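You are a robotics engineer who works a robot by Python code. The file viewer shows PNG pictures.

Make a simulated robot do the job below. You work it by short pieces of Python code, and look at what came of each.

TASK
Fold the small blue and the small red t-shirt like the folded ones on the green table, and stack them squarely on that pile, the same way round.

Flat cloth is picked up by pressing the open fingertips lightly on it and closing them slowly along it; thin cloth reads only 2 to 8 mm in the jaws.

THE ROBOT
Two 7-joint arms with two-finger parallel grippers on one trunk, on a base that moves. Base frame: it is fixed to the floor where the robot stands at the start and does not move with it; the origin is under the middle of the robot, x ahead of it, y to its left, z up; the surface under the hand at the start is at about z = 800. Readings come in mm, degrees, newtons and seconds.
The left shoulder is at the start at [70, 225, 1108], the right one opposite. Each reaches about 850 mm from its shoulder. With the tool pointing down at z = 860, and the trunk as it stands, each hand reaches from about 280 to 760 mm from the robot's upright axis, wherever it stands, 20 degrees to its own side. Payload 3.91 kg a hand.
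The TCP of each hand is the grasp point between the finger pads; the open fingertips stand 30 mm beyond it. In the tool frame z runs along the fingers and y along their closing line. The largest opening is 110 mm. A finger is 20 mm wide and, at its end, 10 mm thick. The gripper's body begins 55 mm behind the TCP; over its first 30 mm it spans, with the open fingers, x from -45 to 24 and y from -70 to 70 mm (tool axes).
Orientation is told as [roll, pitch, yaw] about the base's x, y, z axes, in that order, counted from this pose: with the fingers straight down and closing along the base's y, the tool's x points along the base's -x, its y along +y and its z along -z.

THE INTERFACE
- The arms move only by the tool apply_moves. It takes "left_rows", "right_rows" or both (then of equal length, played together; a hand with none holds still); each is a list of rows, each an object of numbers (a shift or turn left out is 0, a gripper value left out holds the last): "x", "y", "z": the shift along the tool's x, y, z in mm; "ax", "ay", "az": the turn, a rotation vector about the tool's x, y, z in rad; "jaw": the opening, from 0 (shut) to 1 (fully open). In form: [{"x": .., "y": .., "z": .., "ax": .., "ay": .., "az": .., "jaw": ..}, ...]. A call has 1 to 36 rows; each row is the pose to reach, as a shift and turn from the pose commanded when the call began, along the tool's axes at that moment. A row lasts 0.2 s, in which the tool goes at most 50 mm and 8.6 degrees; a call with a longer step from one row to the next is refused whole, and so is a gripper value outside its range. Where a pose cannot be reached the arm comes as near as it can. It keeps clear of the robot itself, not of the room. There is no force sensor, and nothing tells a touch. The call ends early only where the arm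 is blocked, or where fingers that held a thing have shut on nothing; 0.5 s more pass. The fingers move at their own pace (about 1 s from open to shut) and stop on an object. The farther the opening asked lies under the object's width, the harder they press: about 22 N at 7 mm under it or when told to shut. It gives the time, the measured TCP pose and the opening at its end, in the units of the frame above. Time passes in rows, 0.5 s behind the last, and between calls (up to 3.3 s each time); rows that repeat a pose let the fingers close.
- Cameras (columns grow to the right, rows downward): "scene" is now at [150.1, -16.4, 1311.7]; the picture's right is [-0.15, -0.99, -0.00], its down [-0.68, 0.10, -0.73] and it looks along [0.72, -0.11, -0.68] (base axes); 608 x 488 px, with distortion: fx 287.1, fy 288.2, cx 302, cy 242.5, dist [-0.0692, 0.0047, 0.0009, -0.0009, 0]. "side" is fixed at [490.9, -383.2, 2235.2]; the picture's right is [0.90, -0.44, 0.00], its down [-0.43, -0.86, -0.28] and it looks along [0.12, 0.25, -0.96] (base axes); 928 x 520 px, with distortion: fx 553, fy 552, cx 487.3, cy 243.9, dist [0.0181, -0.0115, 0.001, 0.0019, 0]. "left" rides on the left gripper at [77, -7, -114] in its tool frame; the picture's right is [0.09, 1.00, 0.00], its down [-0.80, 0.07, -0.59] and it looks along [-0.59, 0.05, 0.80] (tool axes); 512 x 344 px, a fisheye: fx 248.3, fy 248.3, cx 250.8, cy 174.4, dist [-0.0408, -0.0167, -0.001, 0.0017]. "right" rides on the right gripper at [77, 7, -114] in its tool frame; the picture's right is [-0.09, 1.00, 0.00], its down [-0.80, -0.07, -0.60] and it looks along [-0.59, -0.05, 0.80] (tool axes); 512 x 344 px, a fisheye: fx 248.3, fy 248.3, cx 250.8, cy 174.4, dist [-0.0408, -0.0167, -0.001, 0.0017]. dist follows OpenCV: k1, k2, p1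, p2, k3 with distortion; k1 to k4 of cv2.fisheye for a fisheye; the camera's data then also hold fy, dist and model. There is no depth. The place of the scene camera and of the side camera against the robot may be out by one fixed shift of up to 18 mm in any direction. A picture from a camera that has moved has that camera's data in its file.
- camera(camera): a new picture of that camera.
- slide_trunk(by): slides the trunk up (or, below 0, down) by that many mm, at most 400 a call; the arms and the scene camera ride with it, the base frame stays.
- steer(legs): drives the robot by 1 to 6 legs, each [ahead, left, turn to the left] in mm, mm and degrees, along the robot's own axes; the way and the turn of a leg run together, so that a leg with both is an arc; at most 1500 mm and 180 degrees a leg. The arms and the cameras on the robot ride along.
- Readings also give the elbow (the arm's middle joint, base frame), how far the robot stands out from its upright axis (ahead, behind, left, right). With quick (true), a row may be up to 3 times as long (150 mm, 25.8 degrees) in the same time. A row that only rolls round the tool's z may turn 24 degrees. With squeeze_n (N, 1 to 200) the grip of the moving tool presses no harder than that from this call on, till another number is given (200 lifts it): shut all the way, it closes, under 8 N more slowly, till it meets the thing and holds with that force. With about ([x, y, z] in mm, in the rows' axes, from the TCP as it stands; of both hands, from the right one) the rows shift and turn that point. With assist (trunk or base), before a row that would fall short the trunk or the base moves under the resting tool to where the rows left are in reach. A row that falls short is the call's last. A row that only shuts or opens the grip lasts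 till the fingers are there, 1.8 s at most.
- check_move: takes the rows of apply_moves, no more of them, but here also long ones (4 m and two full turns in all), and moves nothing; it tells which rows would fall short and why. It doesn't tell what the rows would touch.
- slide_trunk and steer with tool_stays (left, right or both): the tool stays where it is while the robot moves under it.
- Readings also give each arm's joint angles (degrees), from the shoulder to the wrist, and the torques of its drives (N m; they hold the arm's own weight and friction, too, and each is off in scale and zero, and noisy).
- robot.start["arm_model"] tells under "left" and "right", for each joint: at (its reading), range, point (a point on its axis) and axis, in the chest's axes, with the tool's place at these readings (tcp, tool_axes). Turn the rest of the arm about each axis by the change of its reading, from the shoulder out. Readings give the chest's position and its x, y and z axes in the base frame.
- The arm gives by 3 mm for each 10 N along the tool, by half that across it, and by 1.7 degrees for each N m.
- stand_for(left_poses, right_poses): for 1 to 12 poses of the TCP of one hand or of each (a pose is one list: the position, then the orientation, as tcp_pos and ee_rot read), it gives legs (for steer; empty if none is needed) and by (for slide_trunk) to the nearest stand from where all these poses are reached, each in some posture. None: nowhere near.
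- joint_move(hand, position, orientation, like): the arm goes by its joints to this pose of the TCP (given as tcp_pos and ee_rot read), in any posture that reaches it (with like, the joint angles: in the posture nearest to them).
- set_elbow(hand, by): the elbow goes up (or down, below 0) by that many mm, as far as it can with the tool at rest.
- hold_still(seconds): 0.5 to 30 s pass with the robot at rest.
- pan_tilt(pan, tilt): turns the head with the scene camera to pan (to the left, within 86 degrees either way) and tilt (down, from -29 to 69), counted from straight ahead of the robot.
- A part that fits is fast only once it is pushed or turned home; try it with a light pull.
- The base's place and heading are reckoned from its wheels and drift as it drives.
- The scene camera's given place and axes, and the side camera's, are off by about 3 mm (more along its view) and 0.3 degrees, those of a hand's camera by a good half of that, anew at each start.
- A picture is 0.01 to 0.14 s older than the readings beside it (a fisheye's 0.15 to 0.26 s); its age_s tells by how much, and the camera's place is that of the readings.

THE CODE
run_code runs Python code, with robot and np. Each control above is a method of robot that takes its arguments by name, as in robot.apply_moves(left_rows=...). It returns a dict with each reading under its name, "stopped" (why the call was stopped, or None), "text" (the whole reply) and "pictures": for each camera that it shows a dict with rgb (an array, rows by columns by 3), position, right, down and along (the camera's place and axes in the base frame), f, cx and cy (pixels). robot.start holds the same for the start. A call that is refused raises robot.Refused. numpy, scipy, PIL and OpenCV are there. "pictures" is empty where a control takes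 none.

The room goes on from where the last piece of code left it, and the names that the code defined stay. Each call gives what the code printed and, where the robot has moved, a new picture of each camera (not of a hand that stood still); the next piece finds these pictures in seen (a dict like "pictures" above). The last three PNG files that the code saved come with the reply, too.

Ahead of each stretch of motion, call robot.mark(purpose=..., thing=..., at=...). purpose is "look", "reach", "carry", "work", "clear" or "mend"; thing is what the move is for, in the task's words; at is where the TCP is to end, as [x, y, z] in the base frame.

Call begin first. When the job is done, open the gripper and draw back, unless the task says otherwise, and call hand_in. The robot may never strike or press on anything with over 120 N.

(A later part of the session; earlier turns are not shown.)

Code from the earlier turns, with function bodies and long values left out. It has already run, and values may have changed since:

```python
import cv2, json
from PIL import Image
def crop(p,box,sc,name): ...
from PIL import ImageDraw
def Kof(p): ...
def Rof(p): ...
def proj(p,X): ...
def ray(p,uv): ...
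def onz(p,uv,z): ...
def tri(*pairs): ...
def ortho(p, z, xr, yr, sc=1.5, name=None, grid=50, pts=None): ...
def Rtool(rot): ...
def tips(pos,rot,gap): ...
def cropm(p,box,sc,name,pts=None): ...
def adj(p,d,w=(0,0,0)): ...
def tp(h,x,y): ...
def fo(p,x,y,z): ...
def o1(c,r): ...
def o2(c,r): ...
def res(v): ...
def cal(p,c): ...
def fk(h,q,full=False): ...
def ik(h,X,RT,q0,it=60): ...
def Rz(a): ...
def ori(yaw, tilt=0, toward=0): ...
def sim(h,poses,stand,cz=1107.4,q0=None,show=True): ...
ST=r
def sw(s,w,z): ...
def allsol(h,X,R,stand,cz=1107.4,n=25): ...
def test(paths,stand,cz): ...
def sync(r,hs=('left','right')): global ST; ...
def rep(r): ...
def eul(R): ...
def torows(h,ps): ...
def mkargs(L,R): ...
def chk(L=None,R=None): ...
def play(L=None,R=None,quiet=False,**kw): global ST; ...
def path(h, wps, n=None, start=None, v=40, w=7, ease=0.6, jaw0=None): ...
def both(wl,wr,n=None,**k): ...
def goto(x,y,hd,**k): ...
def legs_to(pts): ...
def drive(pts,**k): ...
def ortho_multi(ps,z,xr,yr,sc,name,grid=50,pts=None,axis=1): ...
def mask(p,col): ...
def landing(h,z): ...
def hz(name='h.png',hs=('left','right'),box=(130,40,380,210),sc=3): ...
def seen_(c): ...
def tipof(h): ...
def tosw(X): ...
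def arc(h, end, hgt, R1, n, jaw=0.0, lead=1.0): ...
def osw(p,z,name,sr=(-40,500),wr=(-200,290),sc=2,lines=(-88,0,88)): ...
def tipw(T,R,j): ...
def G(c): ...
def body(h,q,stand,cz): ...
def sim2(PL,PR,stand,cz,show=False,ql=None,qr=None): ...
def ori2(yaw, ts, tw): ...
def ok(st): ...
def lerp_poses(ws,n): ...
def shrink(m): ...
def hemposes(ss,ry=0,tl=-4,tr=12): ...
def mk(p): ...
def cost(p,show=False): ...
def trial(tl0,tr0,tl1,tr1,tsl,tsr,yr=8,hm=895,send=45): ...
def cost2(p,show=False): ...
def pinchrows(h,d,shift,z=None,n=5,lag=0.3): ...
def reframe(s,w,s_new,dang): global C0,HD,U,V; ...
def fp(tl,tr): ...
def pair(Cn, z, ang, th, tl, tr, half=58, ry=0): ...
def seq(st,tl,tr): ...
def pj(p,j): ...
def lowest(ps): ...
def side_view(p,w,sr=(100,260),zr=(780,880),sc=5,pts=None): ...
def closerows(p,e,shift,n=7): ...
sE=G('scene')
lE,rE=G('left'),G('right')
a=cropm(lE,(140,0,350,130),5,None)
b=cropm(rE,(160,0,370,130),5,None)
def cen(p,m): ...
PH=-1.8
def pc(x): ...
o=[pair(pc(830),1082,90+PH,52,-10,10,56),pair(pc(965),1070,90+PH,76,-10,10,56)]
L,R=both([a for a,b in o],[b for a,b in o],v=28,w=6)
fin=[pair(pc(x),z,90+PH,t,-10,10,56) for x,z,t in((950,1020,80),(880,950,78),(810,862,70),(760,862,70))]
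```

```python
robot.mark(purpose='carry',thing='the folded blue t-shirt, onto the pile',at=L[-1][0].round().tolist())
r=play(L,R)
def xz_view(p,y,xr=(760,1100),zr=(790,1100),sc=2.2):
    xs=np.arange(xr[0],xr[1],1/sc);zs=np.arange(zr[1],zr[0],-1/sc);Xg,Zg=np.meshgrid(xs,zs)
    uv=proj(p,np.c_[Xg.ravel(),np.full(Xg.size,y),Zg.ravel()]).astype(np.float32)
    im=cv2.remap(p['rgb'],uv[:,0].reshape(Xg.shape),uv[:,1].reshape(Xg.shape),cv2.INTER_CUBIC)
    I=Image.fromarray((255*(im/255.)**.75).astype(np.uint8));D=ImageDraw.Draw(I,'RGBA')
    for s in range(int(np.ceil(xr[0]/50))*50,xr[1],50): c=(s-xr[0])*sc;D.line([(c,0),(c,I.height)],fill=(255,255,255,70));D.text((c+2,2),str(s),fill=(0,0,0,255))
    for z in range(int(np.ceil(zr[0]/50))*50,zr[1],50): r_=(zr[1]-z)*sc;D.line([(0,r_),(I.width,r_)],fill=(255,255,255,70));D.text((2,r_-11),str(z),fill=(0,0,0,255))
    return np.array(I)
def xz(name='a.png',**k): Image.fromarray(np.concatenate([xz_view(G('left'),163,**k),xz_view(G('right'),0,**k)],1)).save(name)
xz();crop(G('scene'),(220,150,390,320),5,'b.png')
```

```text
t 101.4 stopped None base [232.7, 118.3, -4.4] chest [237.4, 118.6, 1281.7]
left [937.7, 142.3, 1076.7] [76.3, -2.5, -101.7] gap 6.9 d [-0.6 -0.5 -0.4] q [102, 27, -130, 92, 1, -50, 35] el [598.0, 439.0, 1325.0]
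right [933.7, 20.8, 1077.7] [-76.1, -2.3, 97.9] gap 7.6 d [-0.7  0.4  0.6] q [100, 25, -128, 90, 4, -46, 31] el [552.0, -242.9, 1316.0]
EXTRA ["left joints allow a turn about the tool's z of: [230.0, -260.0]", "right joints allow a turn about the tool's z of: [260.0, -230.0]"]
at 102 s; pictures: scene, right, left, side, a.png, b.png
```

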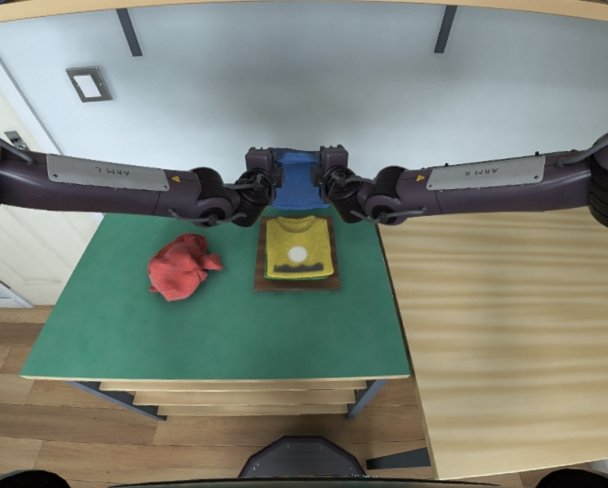

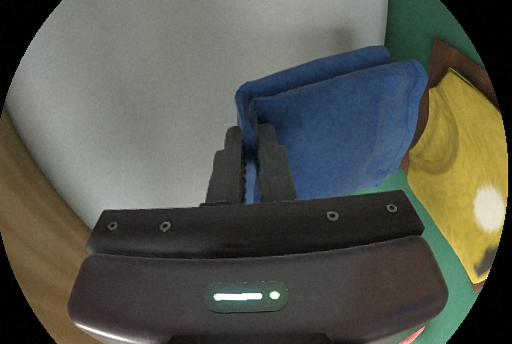

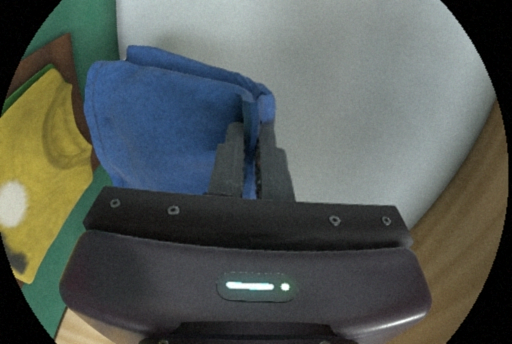

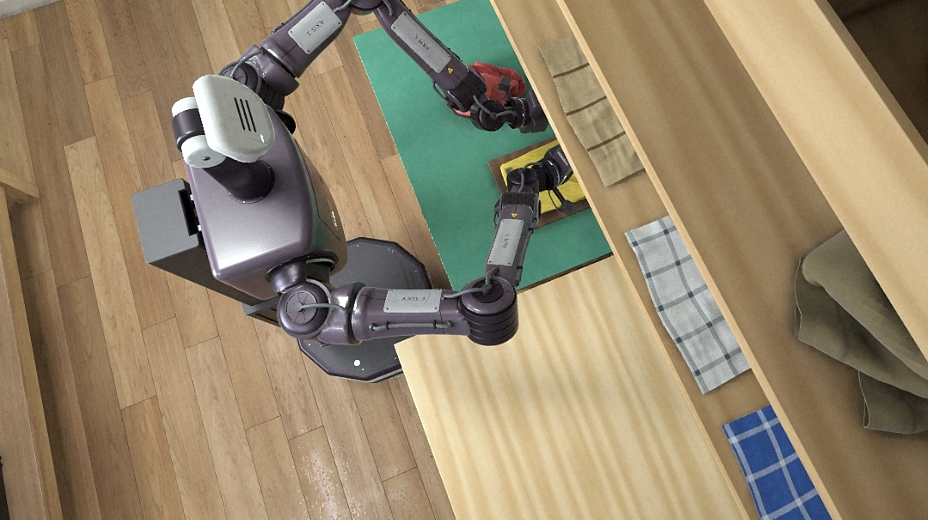

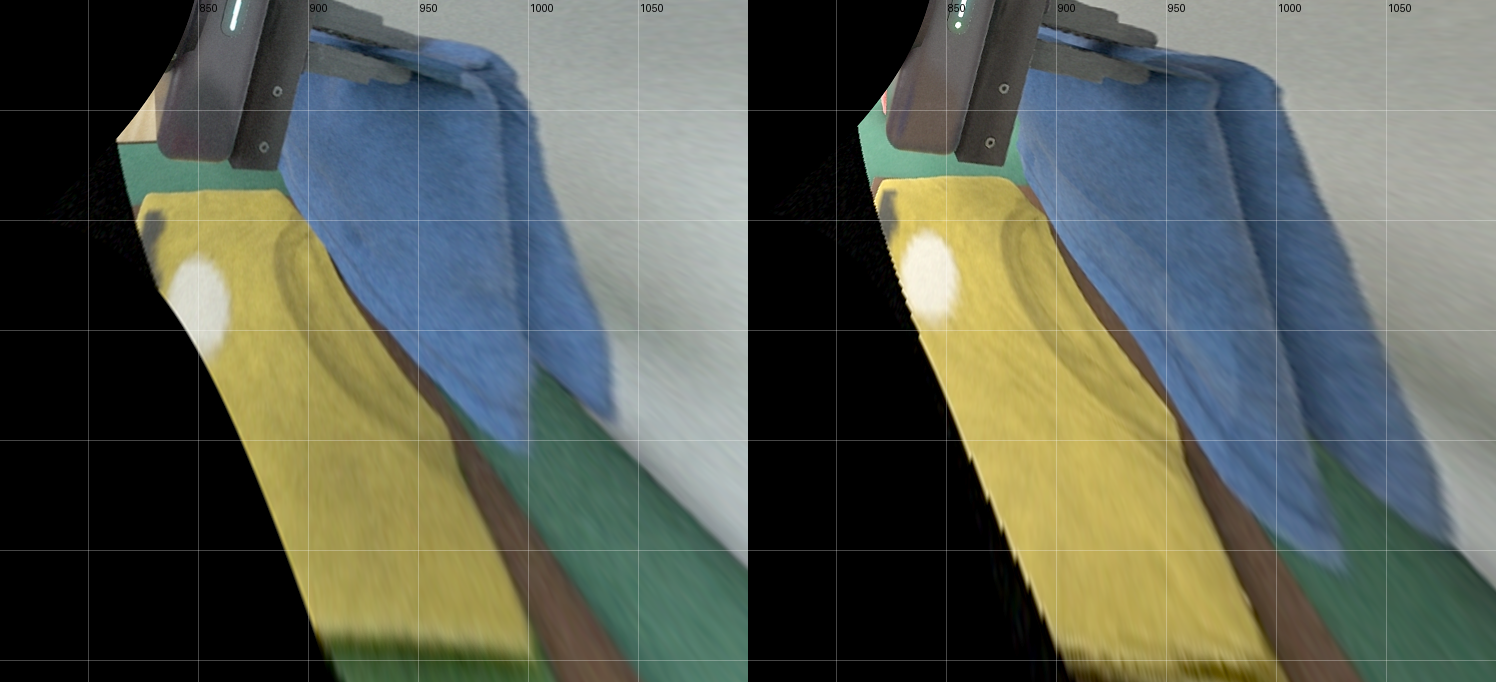

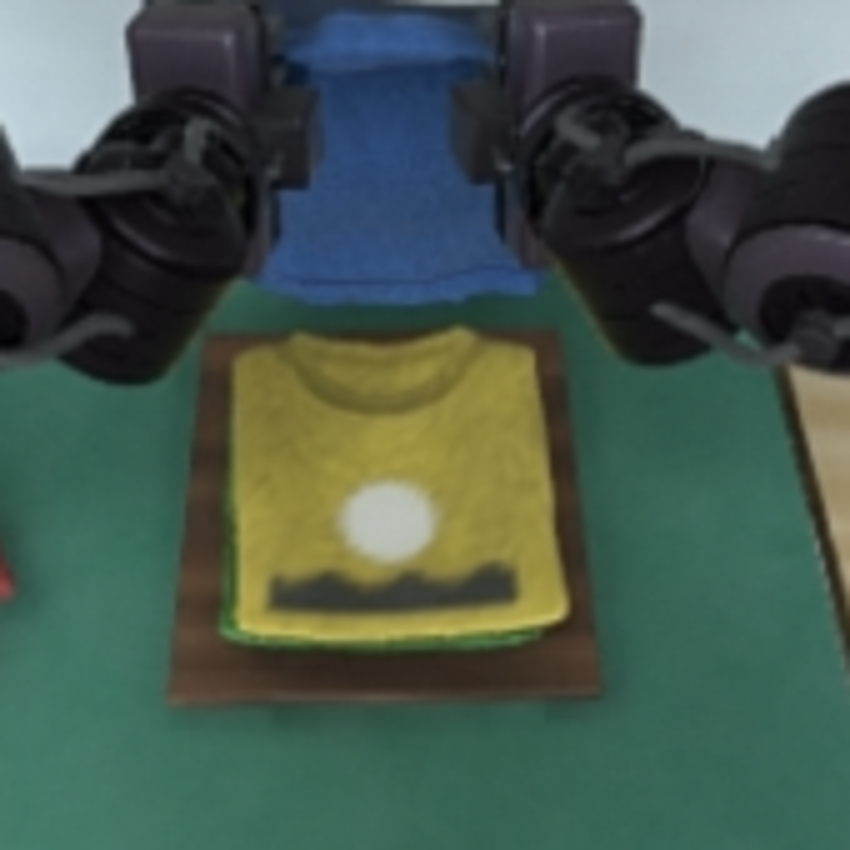

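```python
lF,rF,sF=G('left'),G('right'),G('scene')
a=cropm(lF,(60,30,290,200),4,None);b=cropm(rF,(220,30,450,200),4,None)
Image.fromarray(np.concatenate([np.array(a),np.array(b)],1)).save('a.png')
print('hemR',tri((rF,(415,60)),(sF,(328,208))),'hemL',tri((lF,(97,61)),(sF,(272,207))))
for y in(-15,-5,5):
    for nm,uv in(('hemR',(415,60)),('shR',(386,47))):
        v_=ray(rF,uv)[0];print(nm,(rF['position']+v_*(y-rF['position'][1])/v_[1]).round())
for y in(160,170):
    for nm,uv in(('hemL',(97,61)),('shL',(128,47))):
        v_=ray(lF,uv)[0];print(nm,(lF['position']+v_*(y-lF['position'][1])/v_[1]).round())
print(lF['position'],rF['position'])
```

```text
hemR (array([995.4, -11.6, 874.8]), [6.7, 6.7]) hemL (array([1034.3,  151.3,  854.4]), [6.9, 6.9])
hemR [985. -15. 899.]
shR [1021.  -15.  907.]
hemR [1011.   -5.  865.]
shR [1053.   -5.  874.]
hemR [1037.    5.  830.]
shR [1086.    5.  841.]
hemL [1015.  160.  887.]
shL [1053.  160.  902.]
hemL [994. 170. 913.]
shL [1027.  170.  926.]
[ 844.3  240.8 1094.3] [ 833.5  -72.6 1095. ]
at 106 s; pictures: a.png
```

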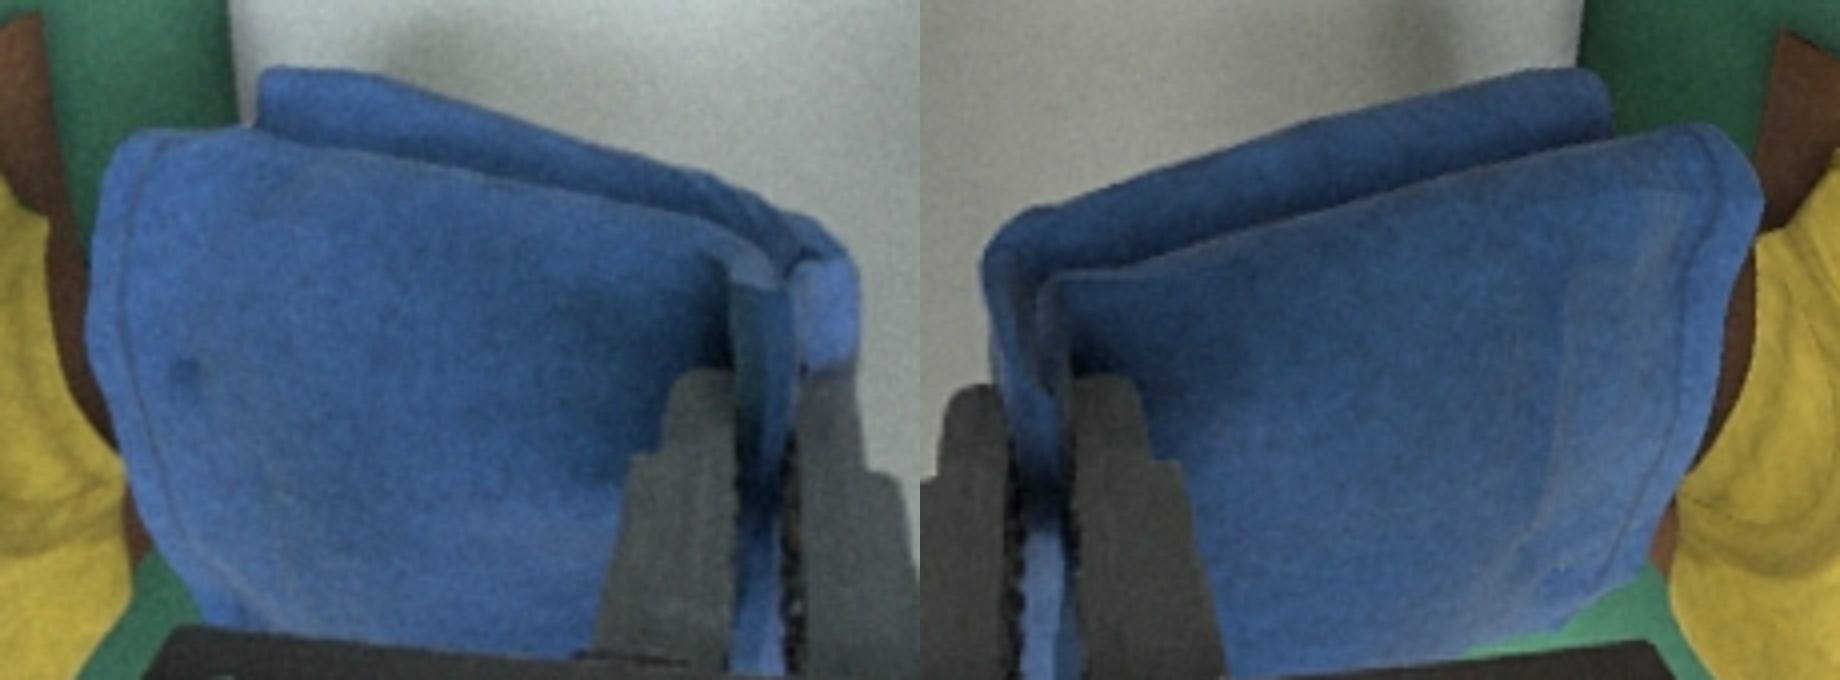

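```python
print(onz(sF,[(298,210.5)],895).round(),onz(sF,[(298,210.5)],880).round())
o=[pair(pc(x),z,90+PH,t,-10,10,56) for x,z,t in((964,1035,80),(955,1012,82),(920,988,82))]
L,R=both([a for a,b in o],[b for a,b in o],v=18,w=6)
c=chk(L,R)
if 'fall short' not in c['text']:
    robot.mark(purpose='carry',thing='the folded blue t-shirt, onto the pile',at=[775,140,866])
    r=play(L,R)
    def both_z(name='a.png'):
        a=cropm(G('left'),(20,0,290,210),3,None);b=cropm(G('right'),(220,0,490,210),3,None)
        Image.fromarray(np.concatenate([np.array(a),np.array(b)],1)).save(name)
    both_z();crop(G('scene'),(220,150,390,320),5,'b.png')
```

```text
[[962.  77. 895.]] [[977.  76. 880.]]
every row is in reach
t 111.8 stopped None base [232.7, 118.3, -4.4] chest [237.4, 118.6, 1280.9]
left [892.8, 144.4, 991.8] [82.2, -1.5, -101.9] gap 6.9 d [ 0.1  0.2 -0.3] q [82, 26, -132, 88, 41, -55, 2] el [597.0, 438.0, 1229.0]
right [888.9, 21.6, 991.7] [-82.0, -1.5, 98.2] gap 7.6 d [ 0.1 -0.2 -0.4] q [79, 26, -126, 86, 39, -48, -1] el [544.0, -248.0, 1216.0]
EXTRA ["left joints allow a turn about the tool's z of: [200.0, -260.0]", "right joints allow a turn about the tool's z of: [260.0, -200.0]"]
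at 112 s; pictures: scene, right, left, side, a.png, b.png
```

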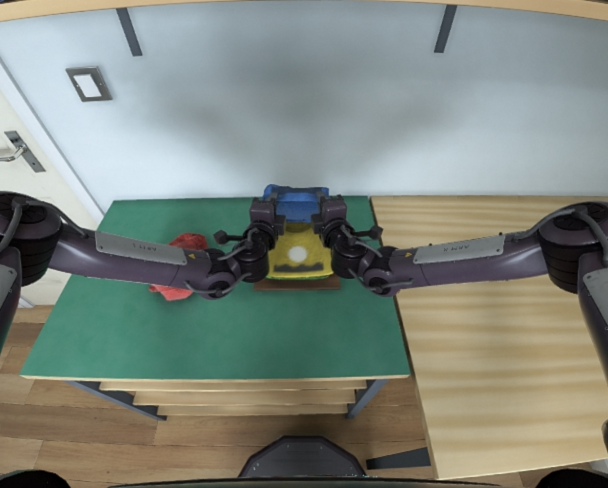

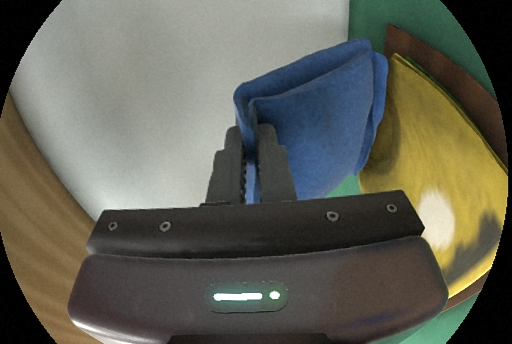

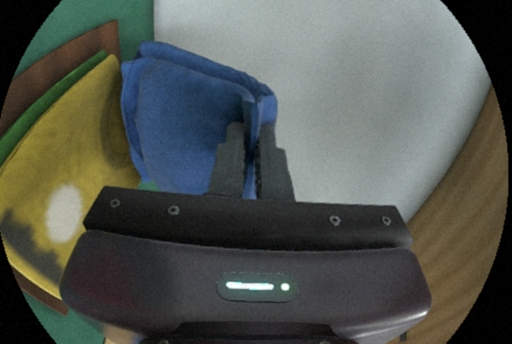

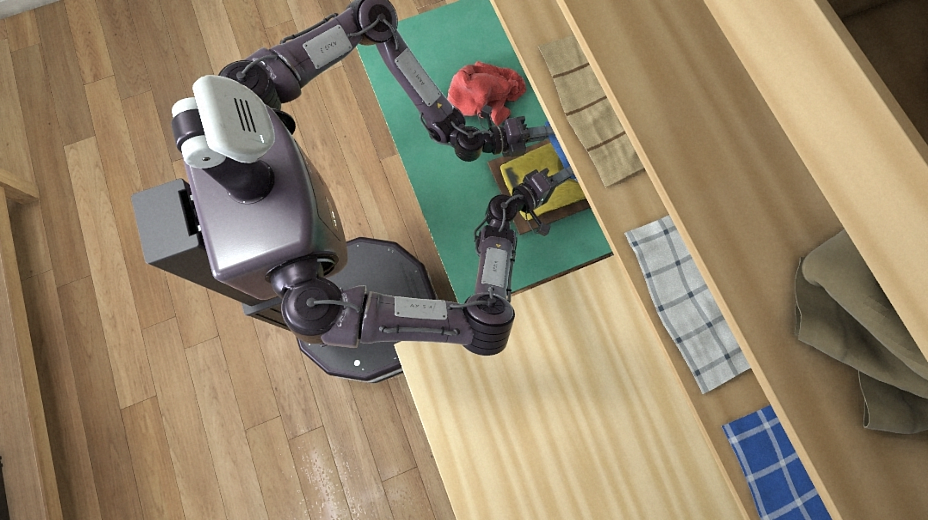

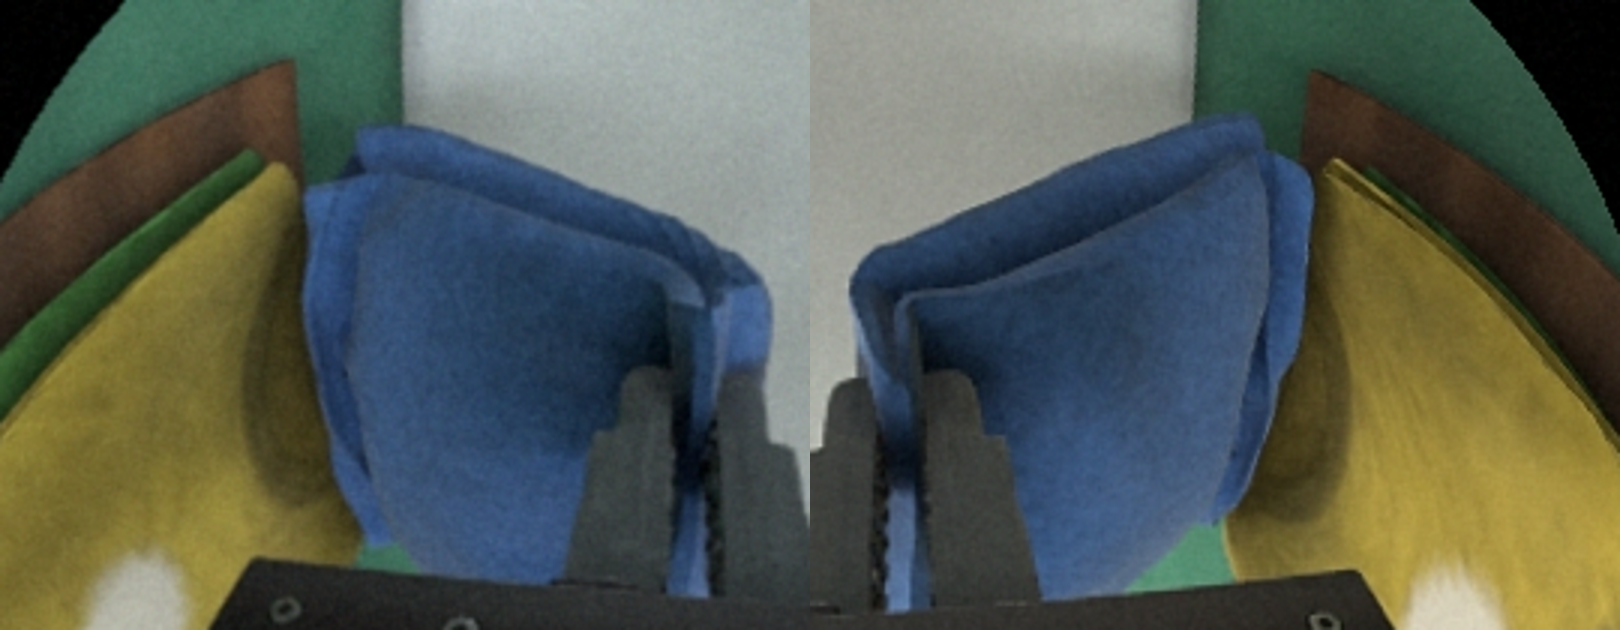

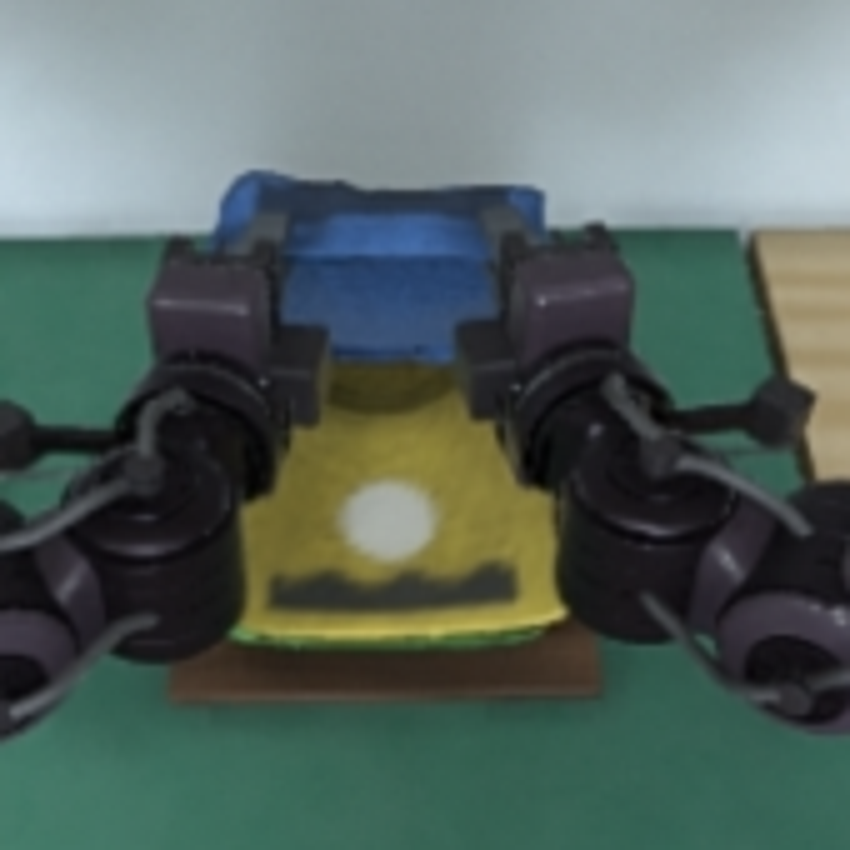

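```python
o=[pair(pc(x),z,90+PH,t,-10,10,56) for x,z,t in((888,992,84),(852,968,84))]
L,R=both([a for a,b in o],[b for a,b in o],v=16,w=6)
c=chk(L,R)
if 'fall short' not in c['text']:
    r=play(L,R);both_z();crop(G('scene'),(220,150,390,320),5,'b.png')
```

```text
every row is in reach
t 113.9 stopped None base [232.7, 118.3, -4.4] chest [236.9, 118.6, 1281.0]
left [824.1, 146.4, 970.7] [84.2, -1.1, -101.9] gap 6.9 d [-0.5  0.1 -0.4] q [67, 29, -126, 94, 67, -51, -28] el [572.0, 450.0, 1166.0]
right [820.1, 23.6, 971.0] [-84.1, -0.9, 98.3] gap 7.6 d [-0.6 -0.4 -0.1] q [68, 29, -126, 93, 61, -48, -24] el [522.0, -258.0, 1171.0]
EXTRA ["left joints allow a turn about the tool's z of: [160.0, -270.0]", "right joints allow a turn about the tool's z of: [270.0, -160.0]"]
at 114 s; pictures: scene, right, left, side, a.png, b.png
```

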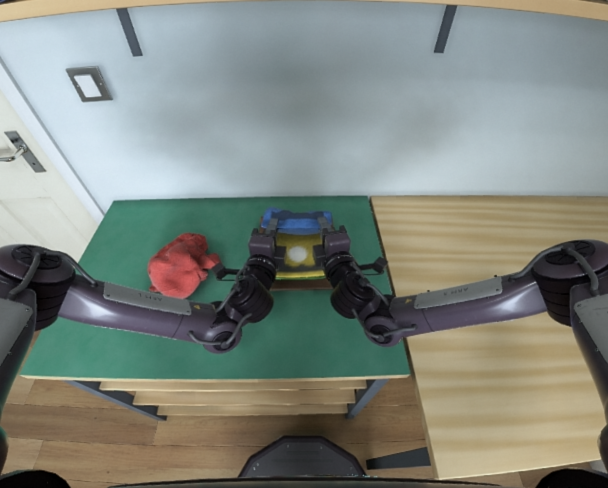

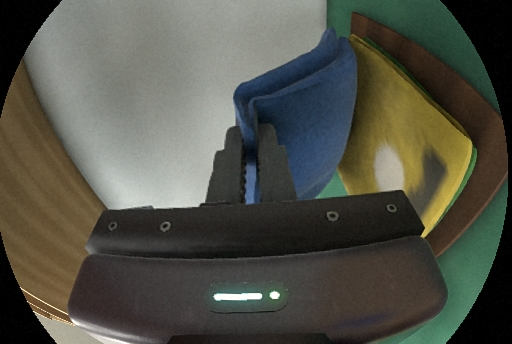

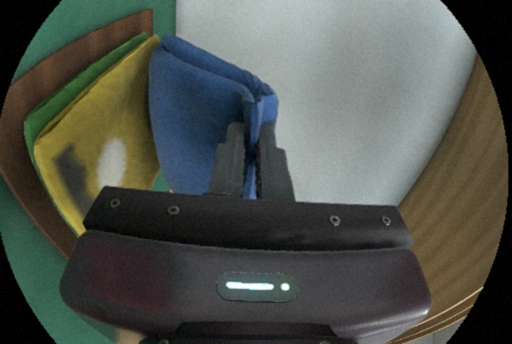

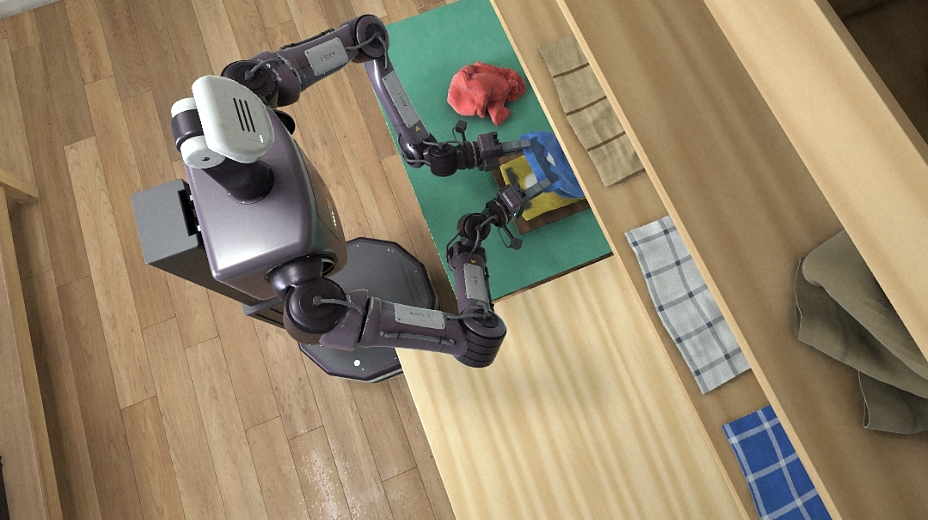

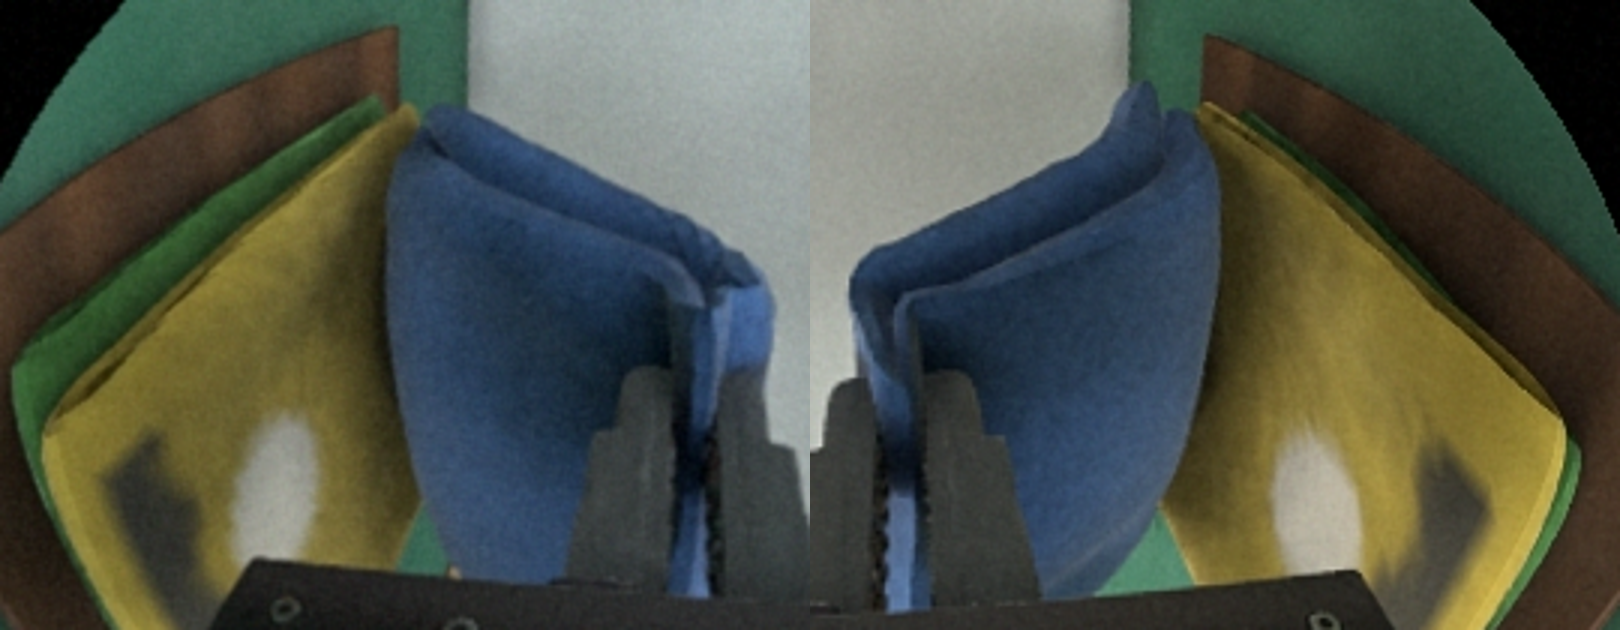

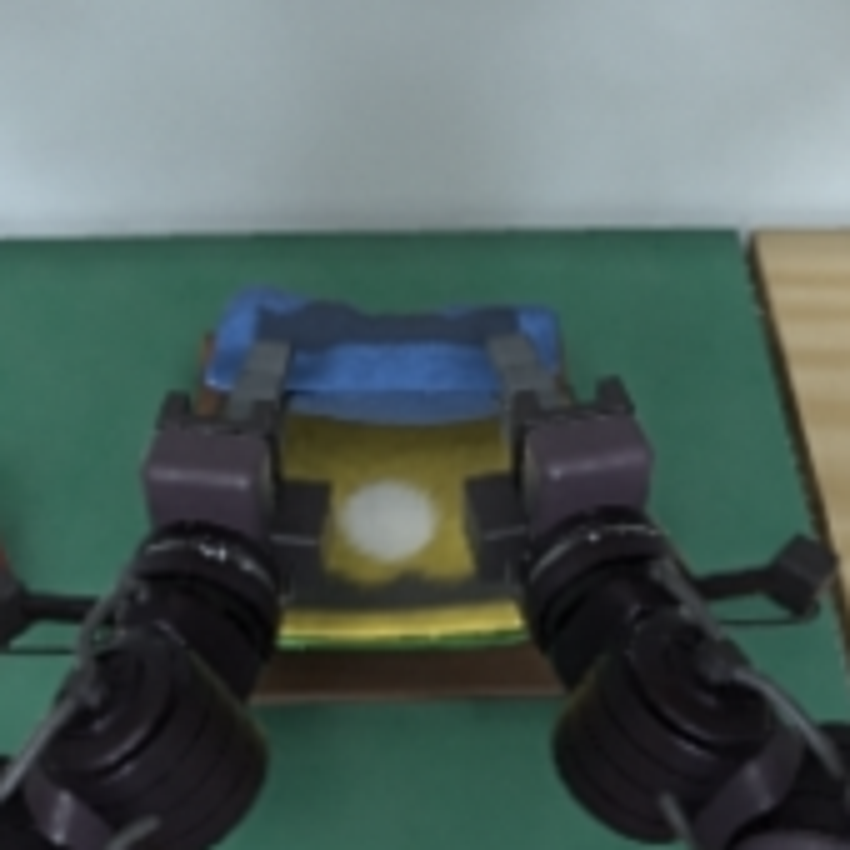

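```python
o=[pair(pc(x),z,90+PH,t,-10,10,56) for x,z,t in((826,925,82),(812,885,77),(806,859,73))]
L,R=both([a for a,b in o],[b for a,b in o],v=18,w=6)
for h,ps in(('left',L),('right',R)):
    q,_=sim(h,[p[:2] for p in ps],ST['robot x, y, heading'],1281,show=False);B=body(h,q,ST['robot x, y, heading'],1281);print(q.round(),(B[:,2]-B[:,3]).round())
c=chk(L,R)
if 'fall short' not in c['text']:
    r=play(L,R);both_z();ortho_multi([G('scene'),G('side')],858,(720,1080),(-60,230),2,'b.png')
```

```text
[ 20.  30. -74.  90.  47. -27. -50.] [1226. 1176. 1126. 1075. 1025.  975.  980.  961.  941.  922.  903.  884.
  865.  860.  867.  874.  858.  814.  857.  900.  870.  867.  857.  847.]
[ 24.  30. -78.  89.  42. -26. -47.] [1227. 1178. 1129. 1081. 1032.  983.  988.  968.  948.  928.  908.  888.
  867.  862.  867.  874.  859.  900.  857.  814.  870.  867.  857.  847.]
every row is in reach
t 116.5 stopped None base [232.7, 118.3, -4.4] chest [235.9, 118.6, 1282.3]
left [779.3, 147.9, 867.8] [73.3, -2.8, -101.3] gap 6.9 d [-0.4  0.2  0.2] q [52, 29, -118, 88, 59, -47, -25] el [535.0, 453.1, 1109.0]
right [775.8, 25.4, 867.8] [-73.5, -3.0, 97.8] gap 7.6 d [-0.   0.   0.2] q [56, 28, -122, 88, 55, -45, -20] el [495.0, -253.0, 1122.0]
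EXTRA ["left joints allow a turn about the tool's z of: [170.0, -270.0]", "right joints allow a turn about the tool's z of: [270.0, -170.0]"]
at 118 s; pictures: scene, right, left, side, a.png, b.png
```

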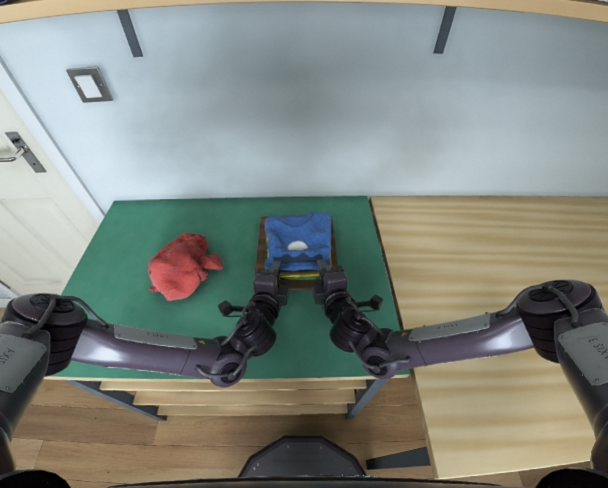

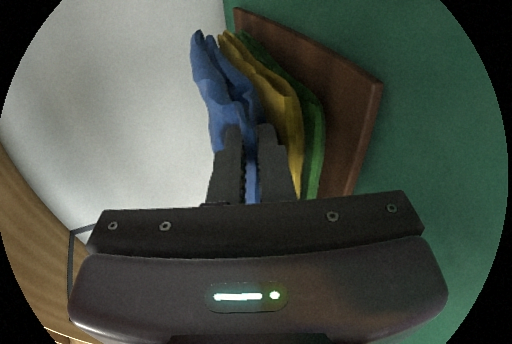

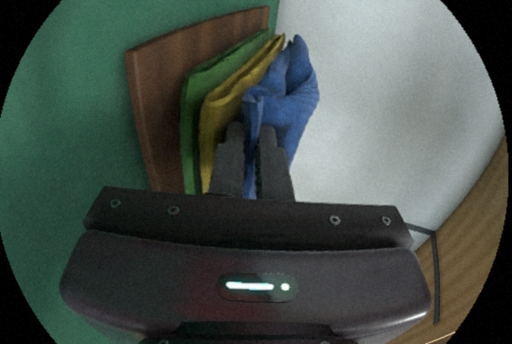

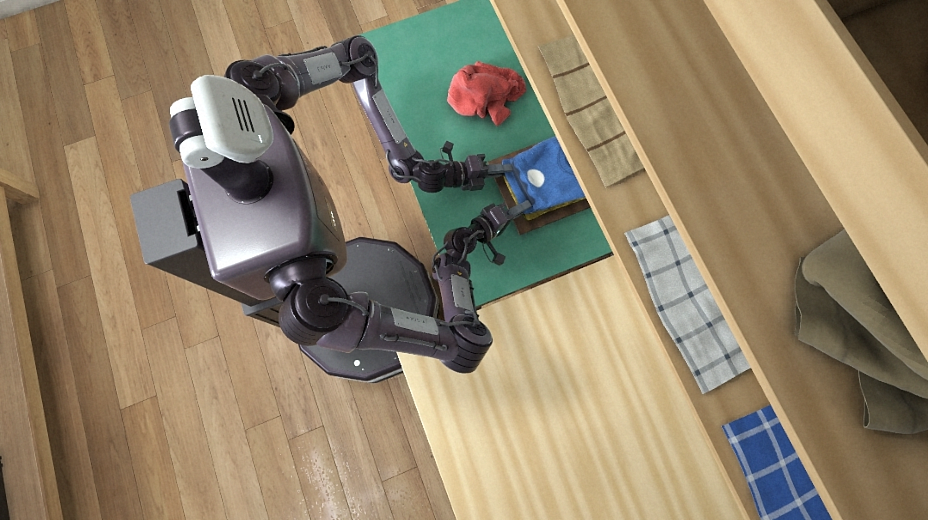

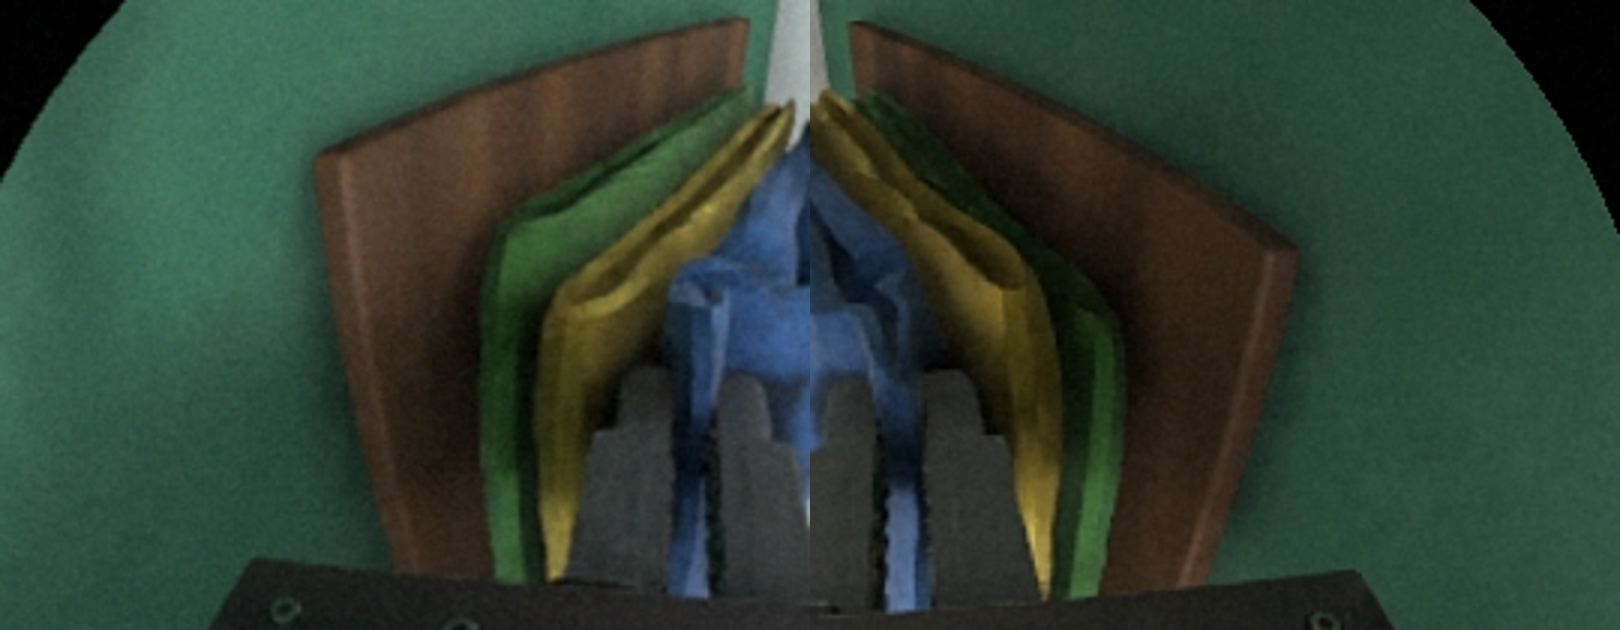

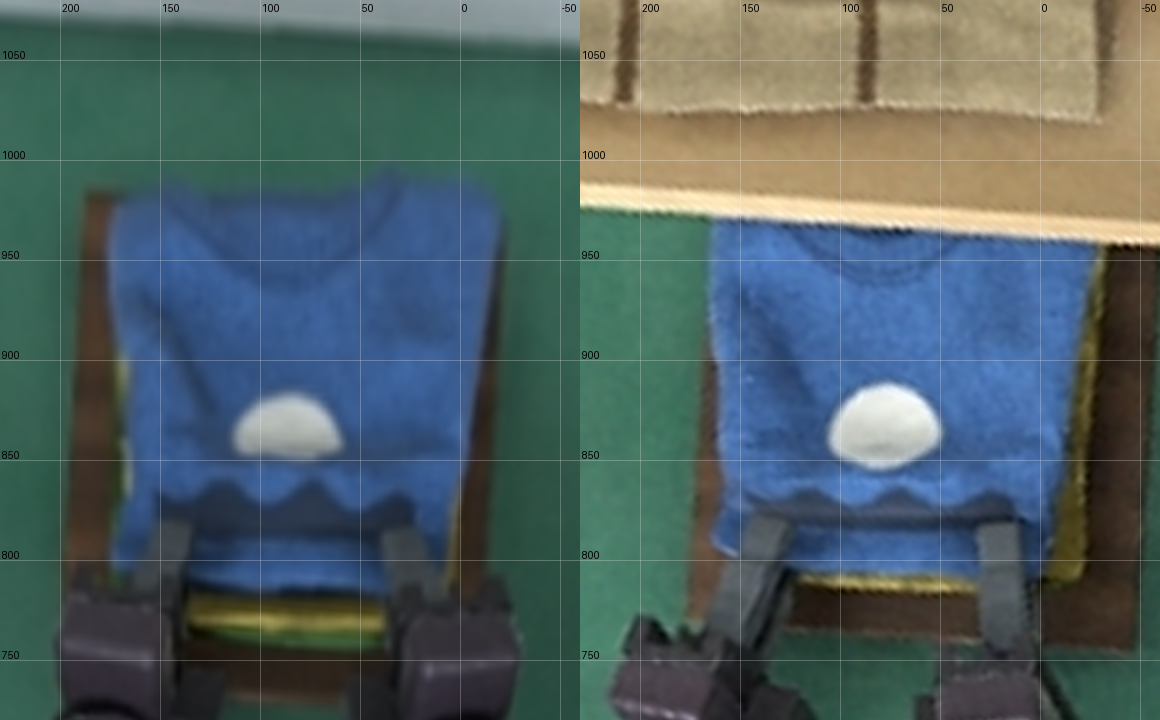

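```python
off=np.array([0,-3.])
o=[pair(pc(803)+off,860,90+PH,73,-10,10,56),pair(pc(805)+off,869,90+PH,73,-10,10,56),pair(pc(790)+off,868,90+PH,73,-10,10,56),pair(pc(755)+off,868,90+PH,70,-10,10,56),pair(pc(730)+off,900,90+PH,55,-10,10,60)]
js=[0,.28,.28,.28,.28]
L=[pj(o[0][0],0),pj(o[0][0],.15),pj(o[1][0],.28),pj(o[1][0],.28)];R=[pj(o[0][1],0),pj(o[0][1],.15),pj(o[1][1],.28),pj(o[1][1],.28)]
L+=path('left',[pj(a,.28) for a,b in o[2:]],7,start=L[-1]);R+=path('right',[pj(b,.28) for a,b in o[2:]],7,start=R[-1])
c=chk(L,R)
if 'fall short' not in c['text']:
    robot.mark(purpose='clear',thing='the folded blue t-shirt',at=L[-1][0].round().tolist())
    r=play(L,R)
    a=cropm(G('left'),(130,0,400,210),3,None);b=cropm(G('right'),(110,0,380,210),3,None)
    Image.fromarray(np.concatenate([np.array(a),np.array(b)],1)).save('a.png')
    ortho_multi([G('scene'),G('side')],858,(720,1080),(-60,230),2,'b.png')
```

```text
every row is in reach
t 128.9 stopped None base [232.7, 118.3, -4.4] chest [235.3, 118.5, 1281.5]
left [707.3, 151.3, 917.2] [55.4, -5.7, -99.9] gap 31.0 d [-0.6  0.3  0.3] q [54, 44, -108, 117, 35, -62, -19] el [514.0, 517.0, 1141.0]
right [703.4, 20.1, 917.2] [-55.6, -5.6, 96.4] gap 30.7 d [-0.4 -0.5  0.3] q [57, 46, -109, 117, 26, -58, -13] el [454.0, -324.0, 1155.0]
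EXTRA ["left joints allow a turn about the tool's z of: [260.0, -270.0]", "right joints allow a turn about the tool's z of: [270.0, -220.0]"]
at 129 s; pictures: scene, right, left, side, a.png, b.png
```

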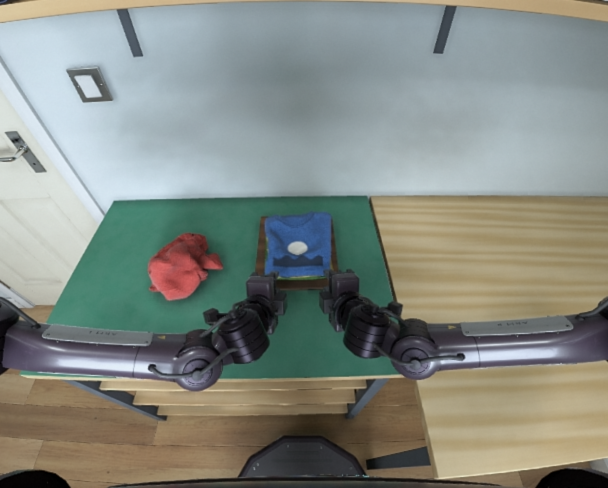

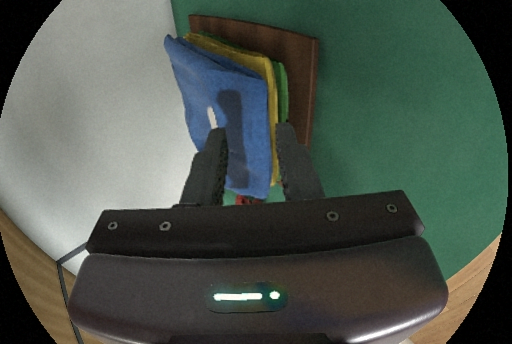

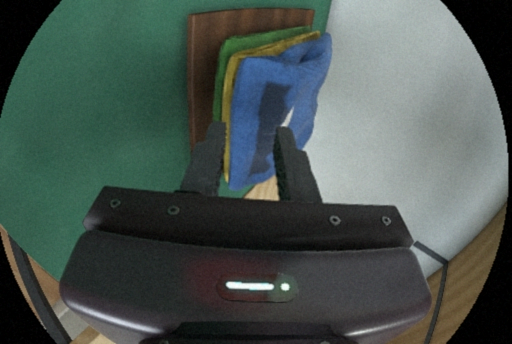

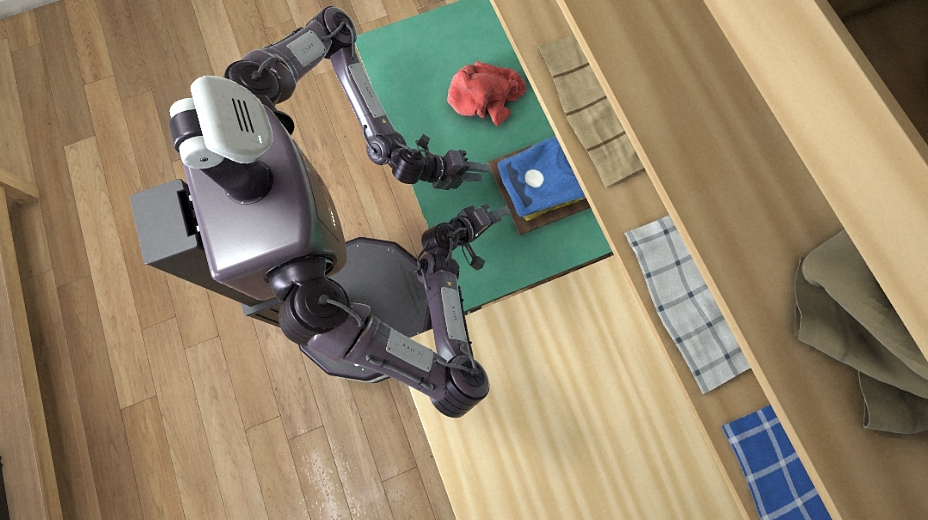

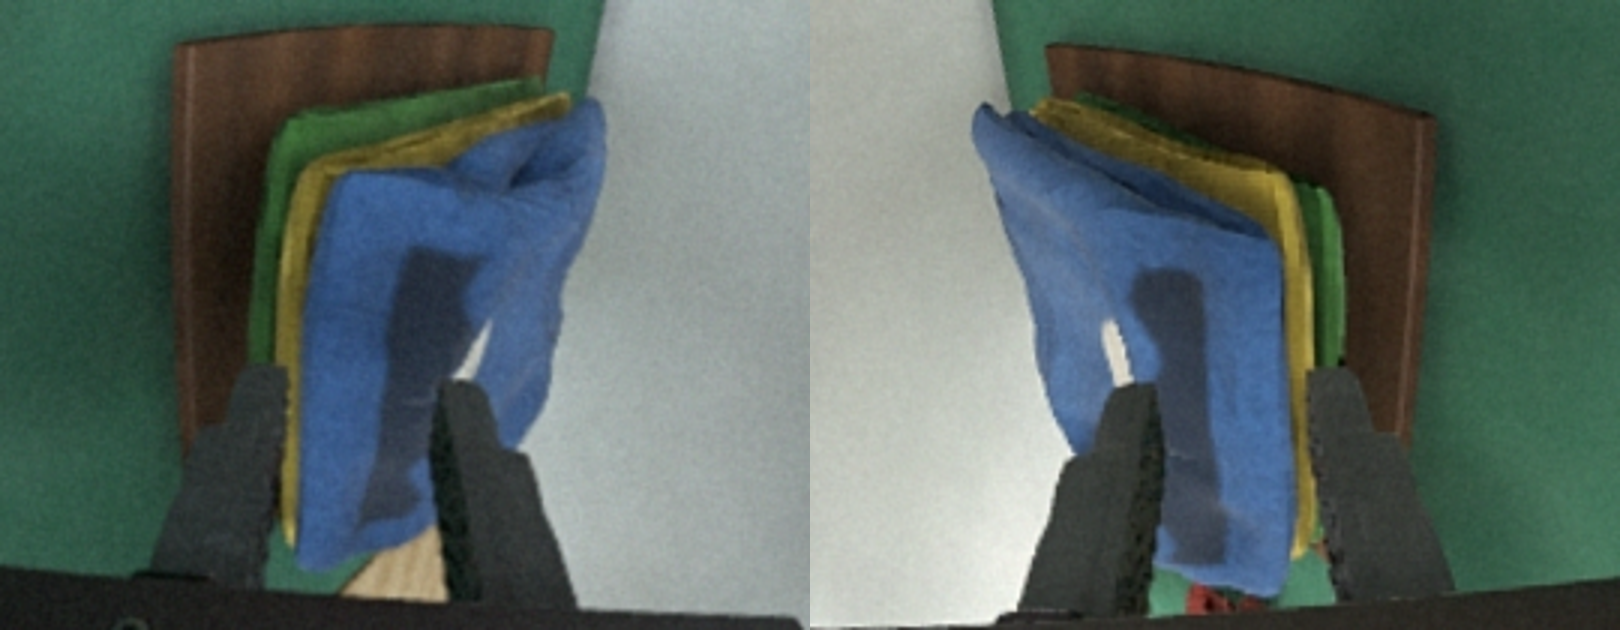

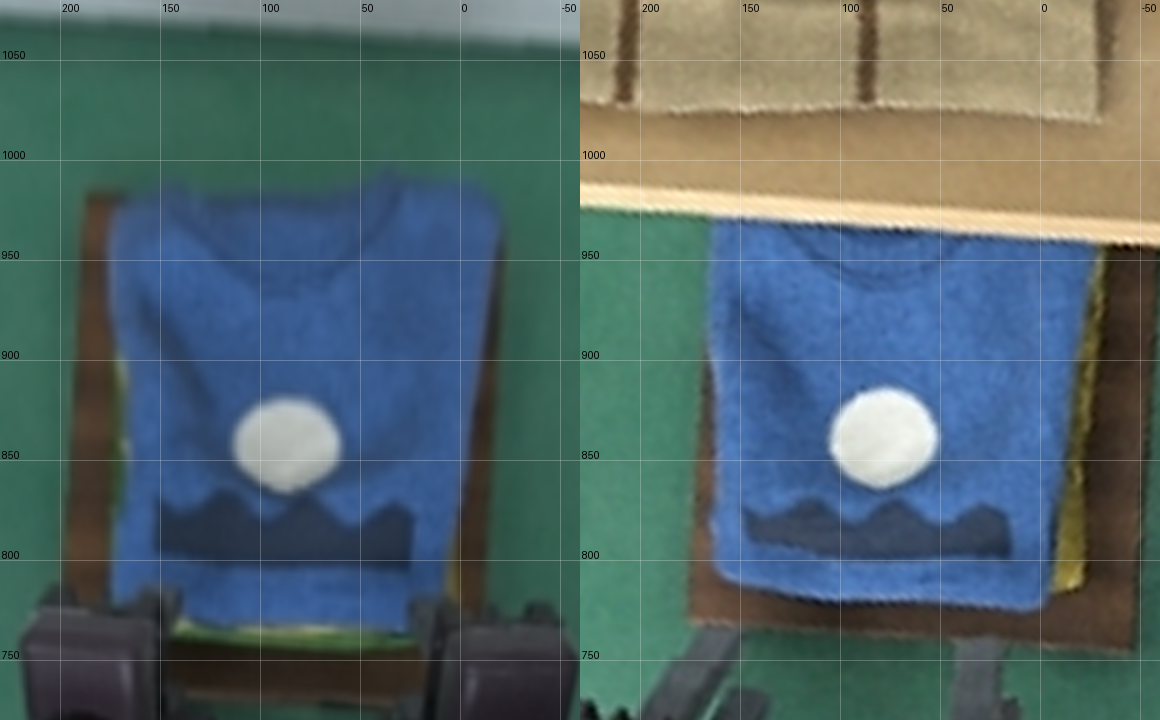

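```python
lG,rG,sG,dG=G('left'),G('right'),G('scene'),G('side')
print('R shoulder',tri((rG,(165.5,36)),(sG,(331,215.5))))
print('L shoulder',tri((lG,(329,33)),(sG,(265.5,219))))
print('fold L',tri((lG,(243,58)),(rG,(266,198))),'fold R',tri((lG,(231,190)),(rG,(265,81))))
print('ridge R end',tri((lG,(303,147)),(rG,(177,68))))
ortho_multi([sG,dG],850,(720,1030),(270,560),2.6,'b.png')
a=cropm(sG,(135,220,235,310),8,None);b=cropm(dG,(435,48,535,138),8,None)
Image.fromarray(np.concatenate([np.array(a),np.array(b)],1)).save('a.png')
cropm(sG,(245,200,355,300),8,'c.png')
```

```text
R shoulder (array([957.3, -19.8, 872.9]), [1.6, 1.6])
L shoulder (array([971.2, 173.7, 859. ]), [1.3, 1.3])
fold L (array([784. , 174.5, 853. ]), [1.1, 1.1]) fold R (array([772.9,  11.7, 851.4]), [0.4, 0.4])
ridge R end (array([900.5,  15.2, 884.6]), [0.3, 0.3])
at 129 s; pictures: b.png, a.png, c.png
```

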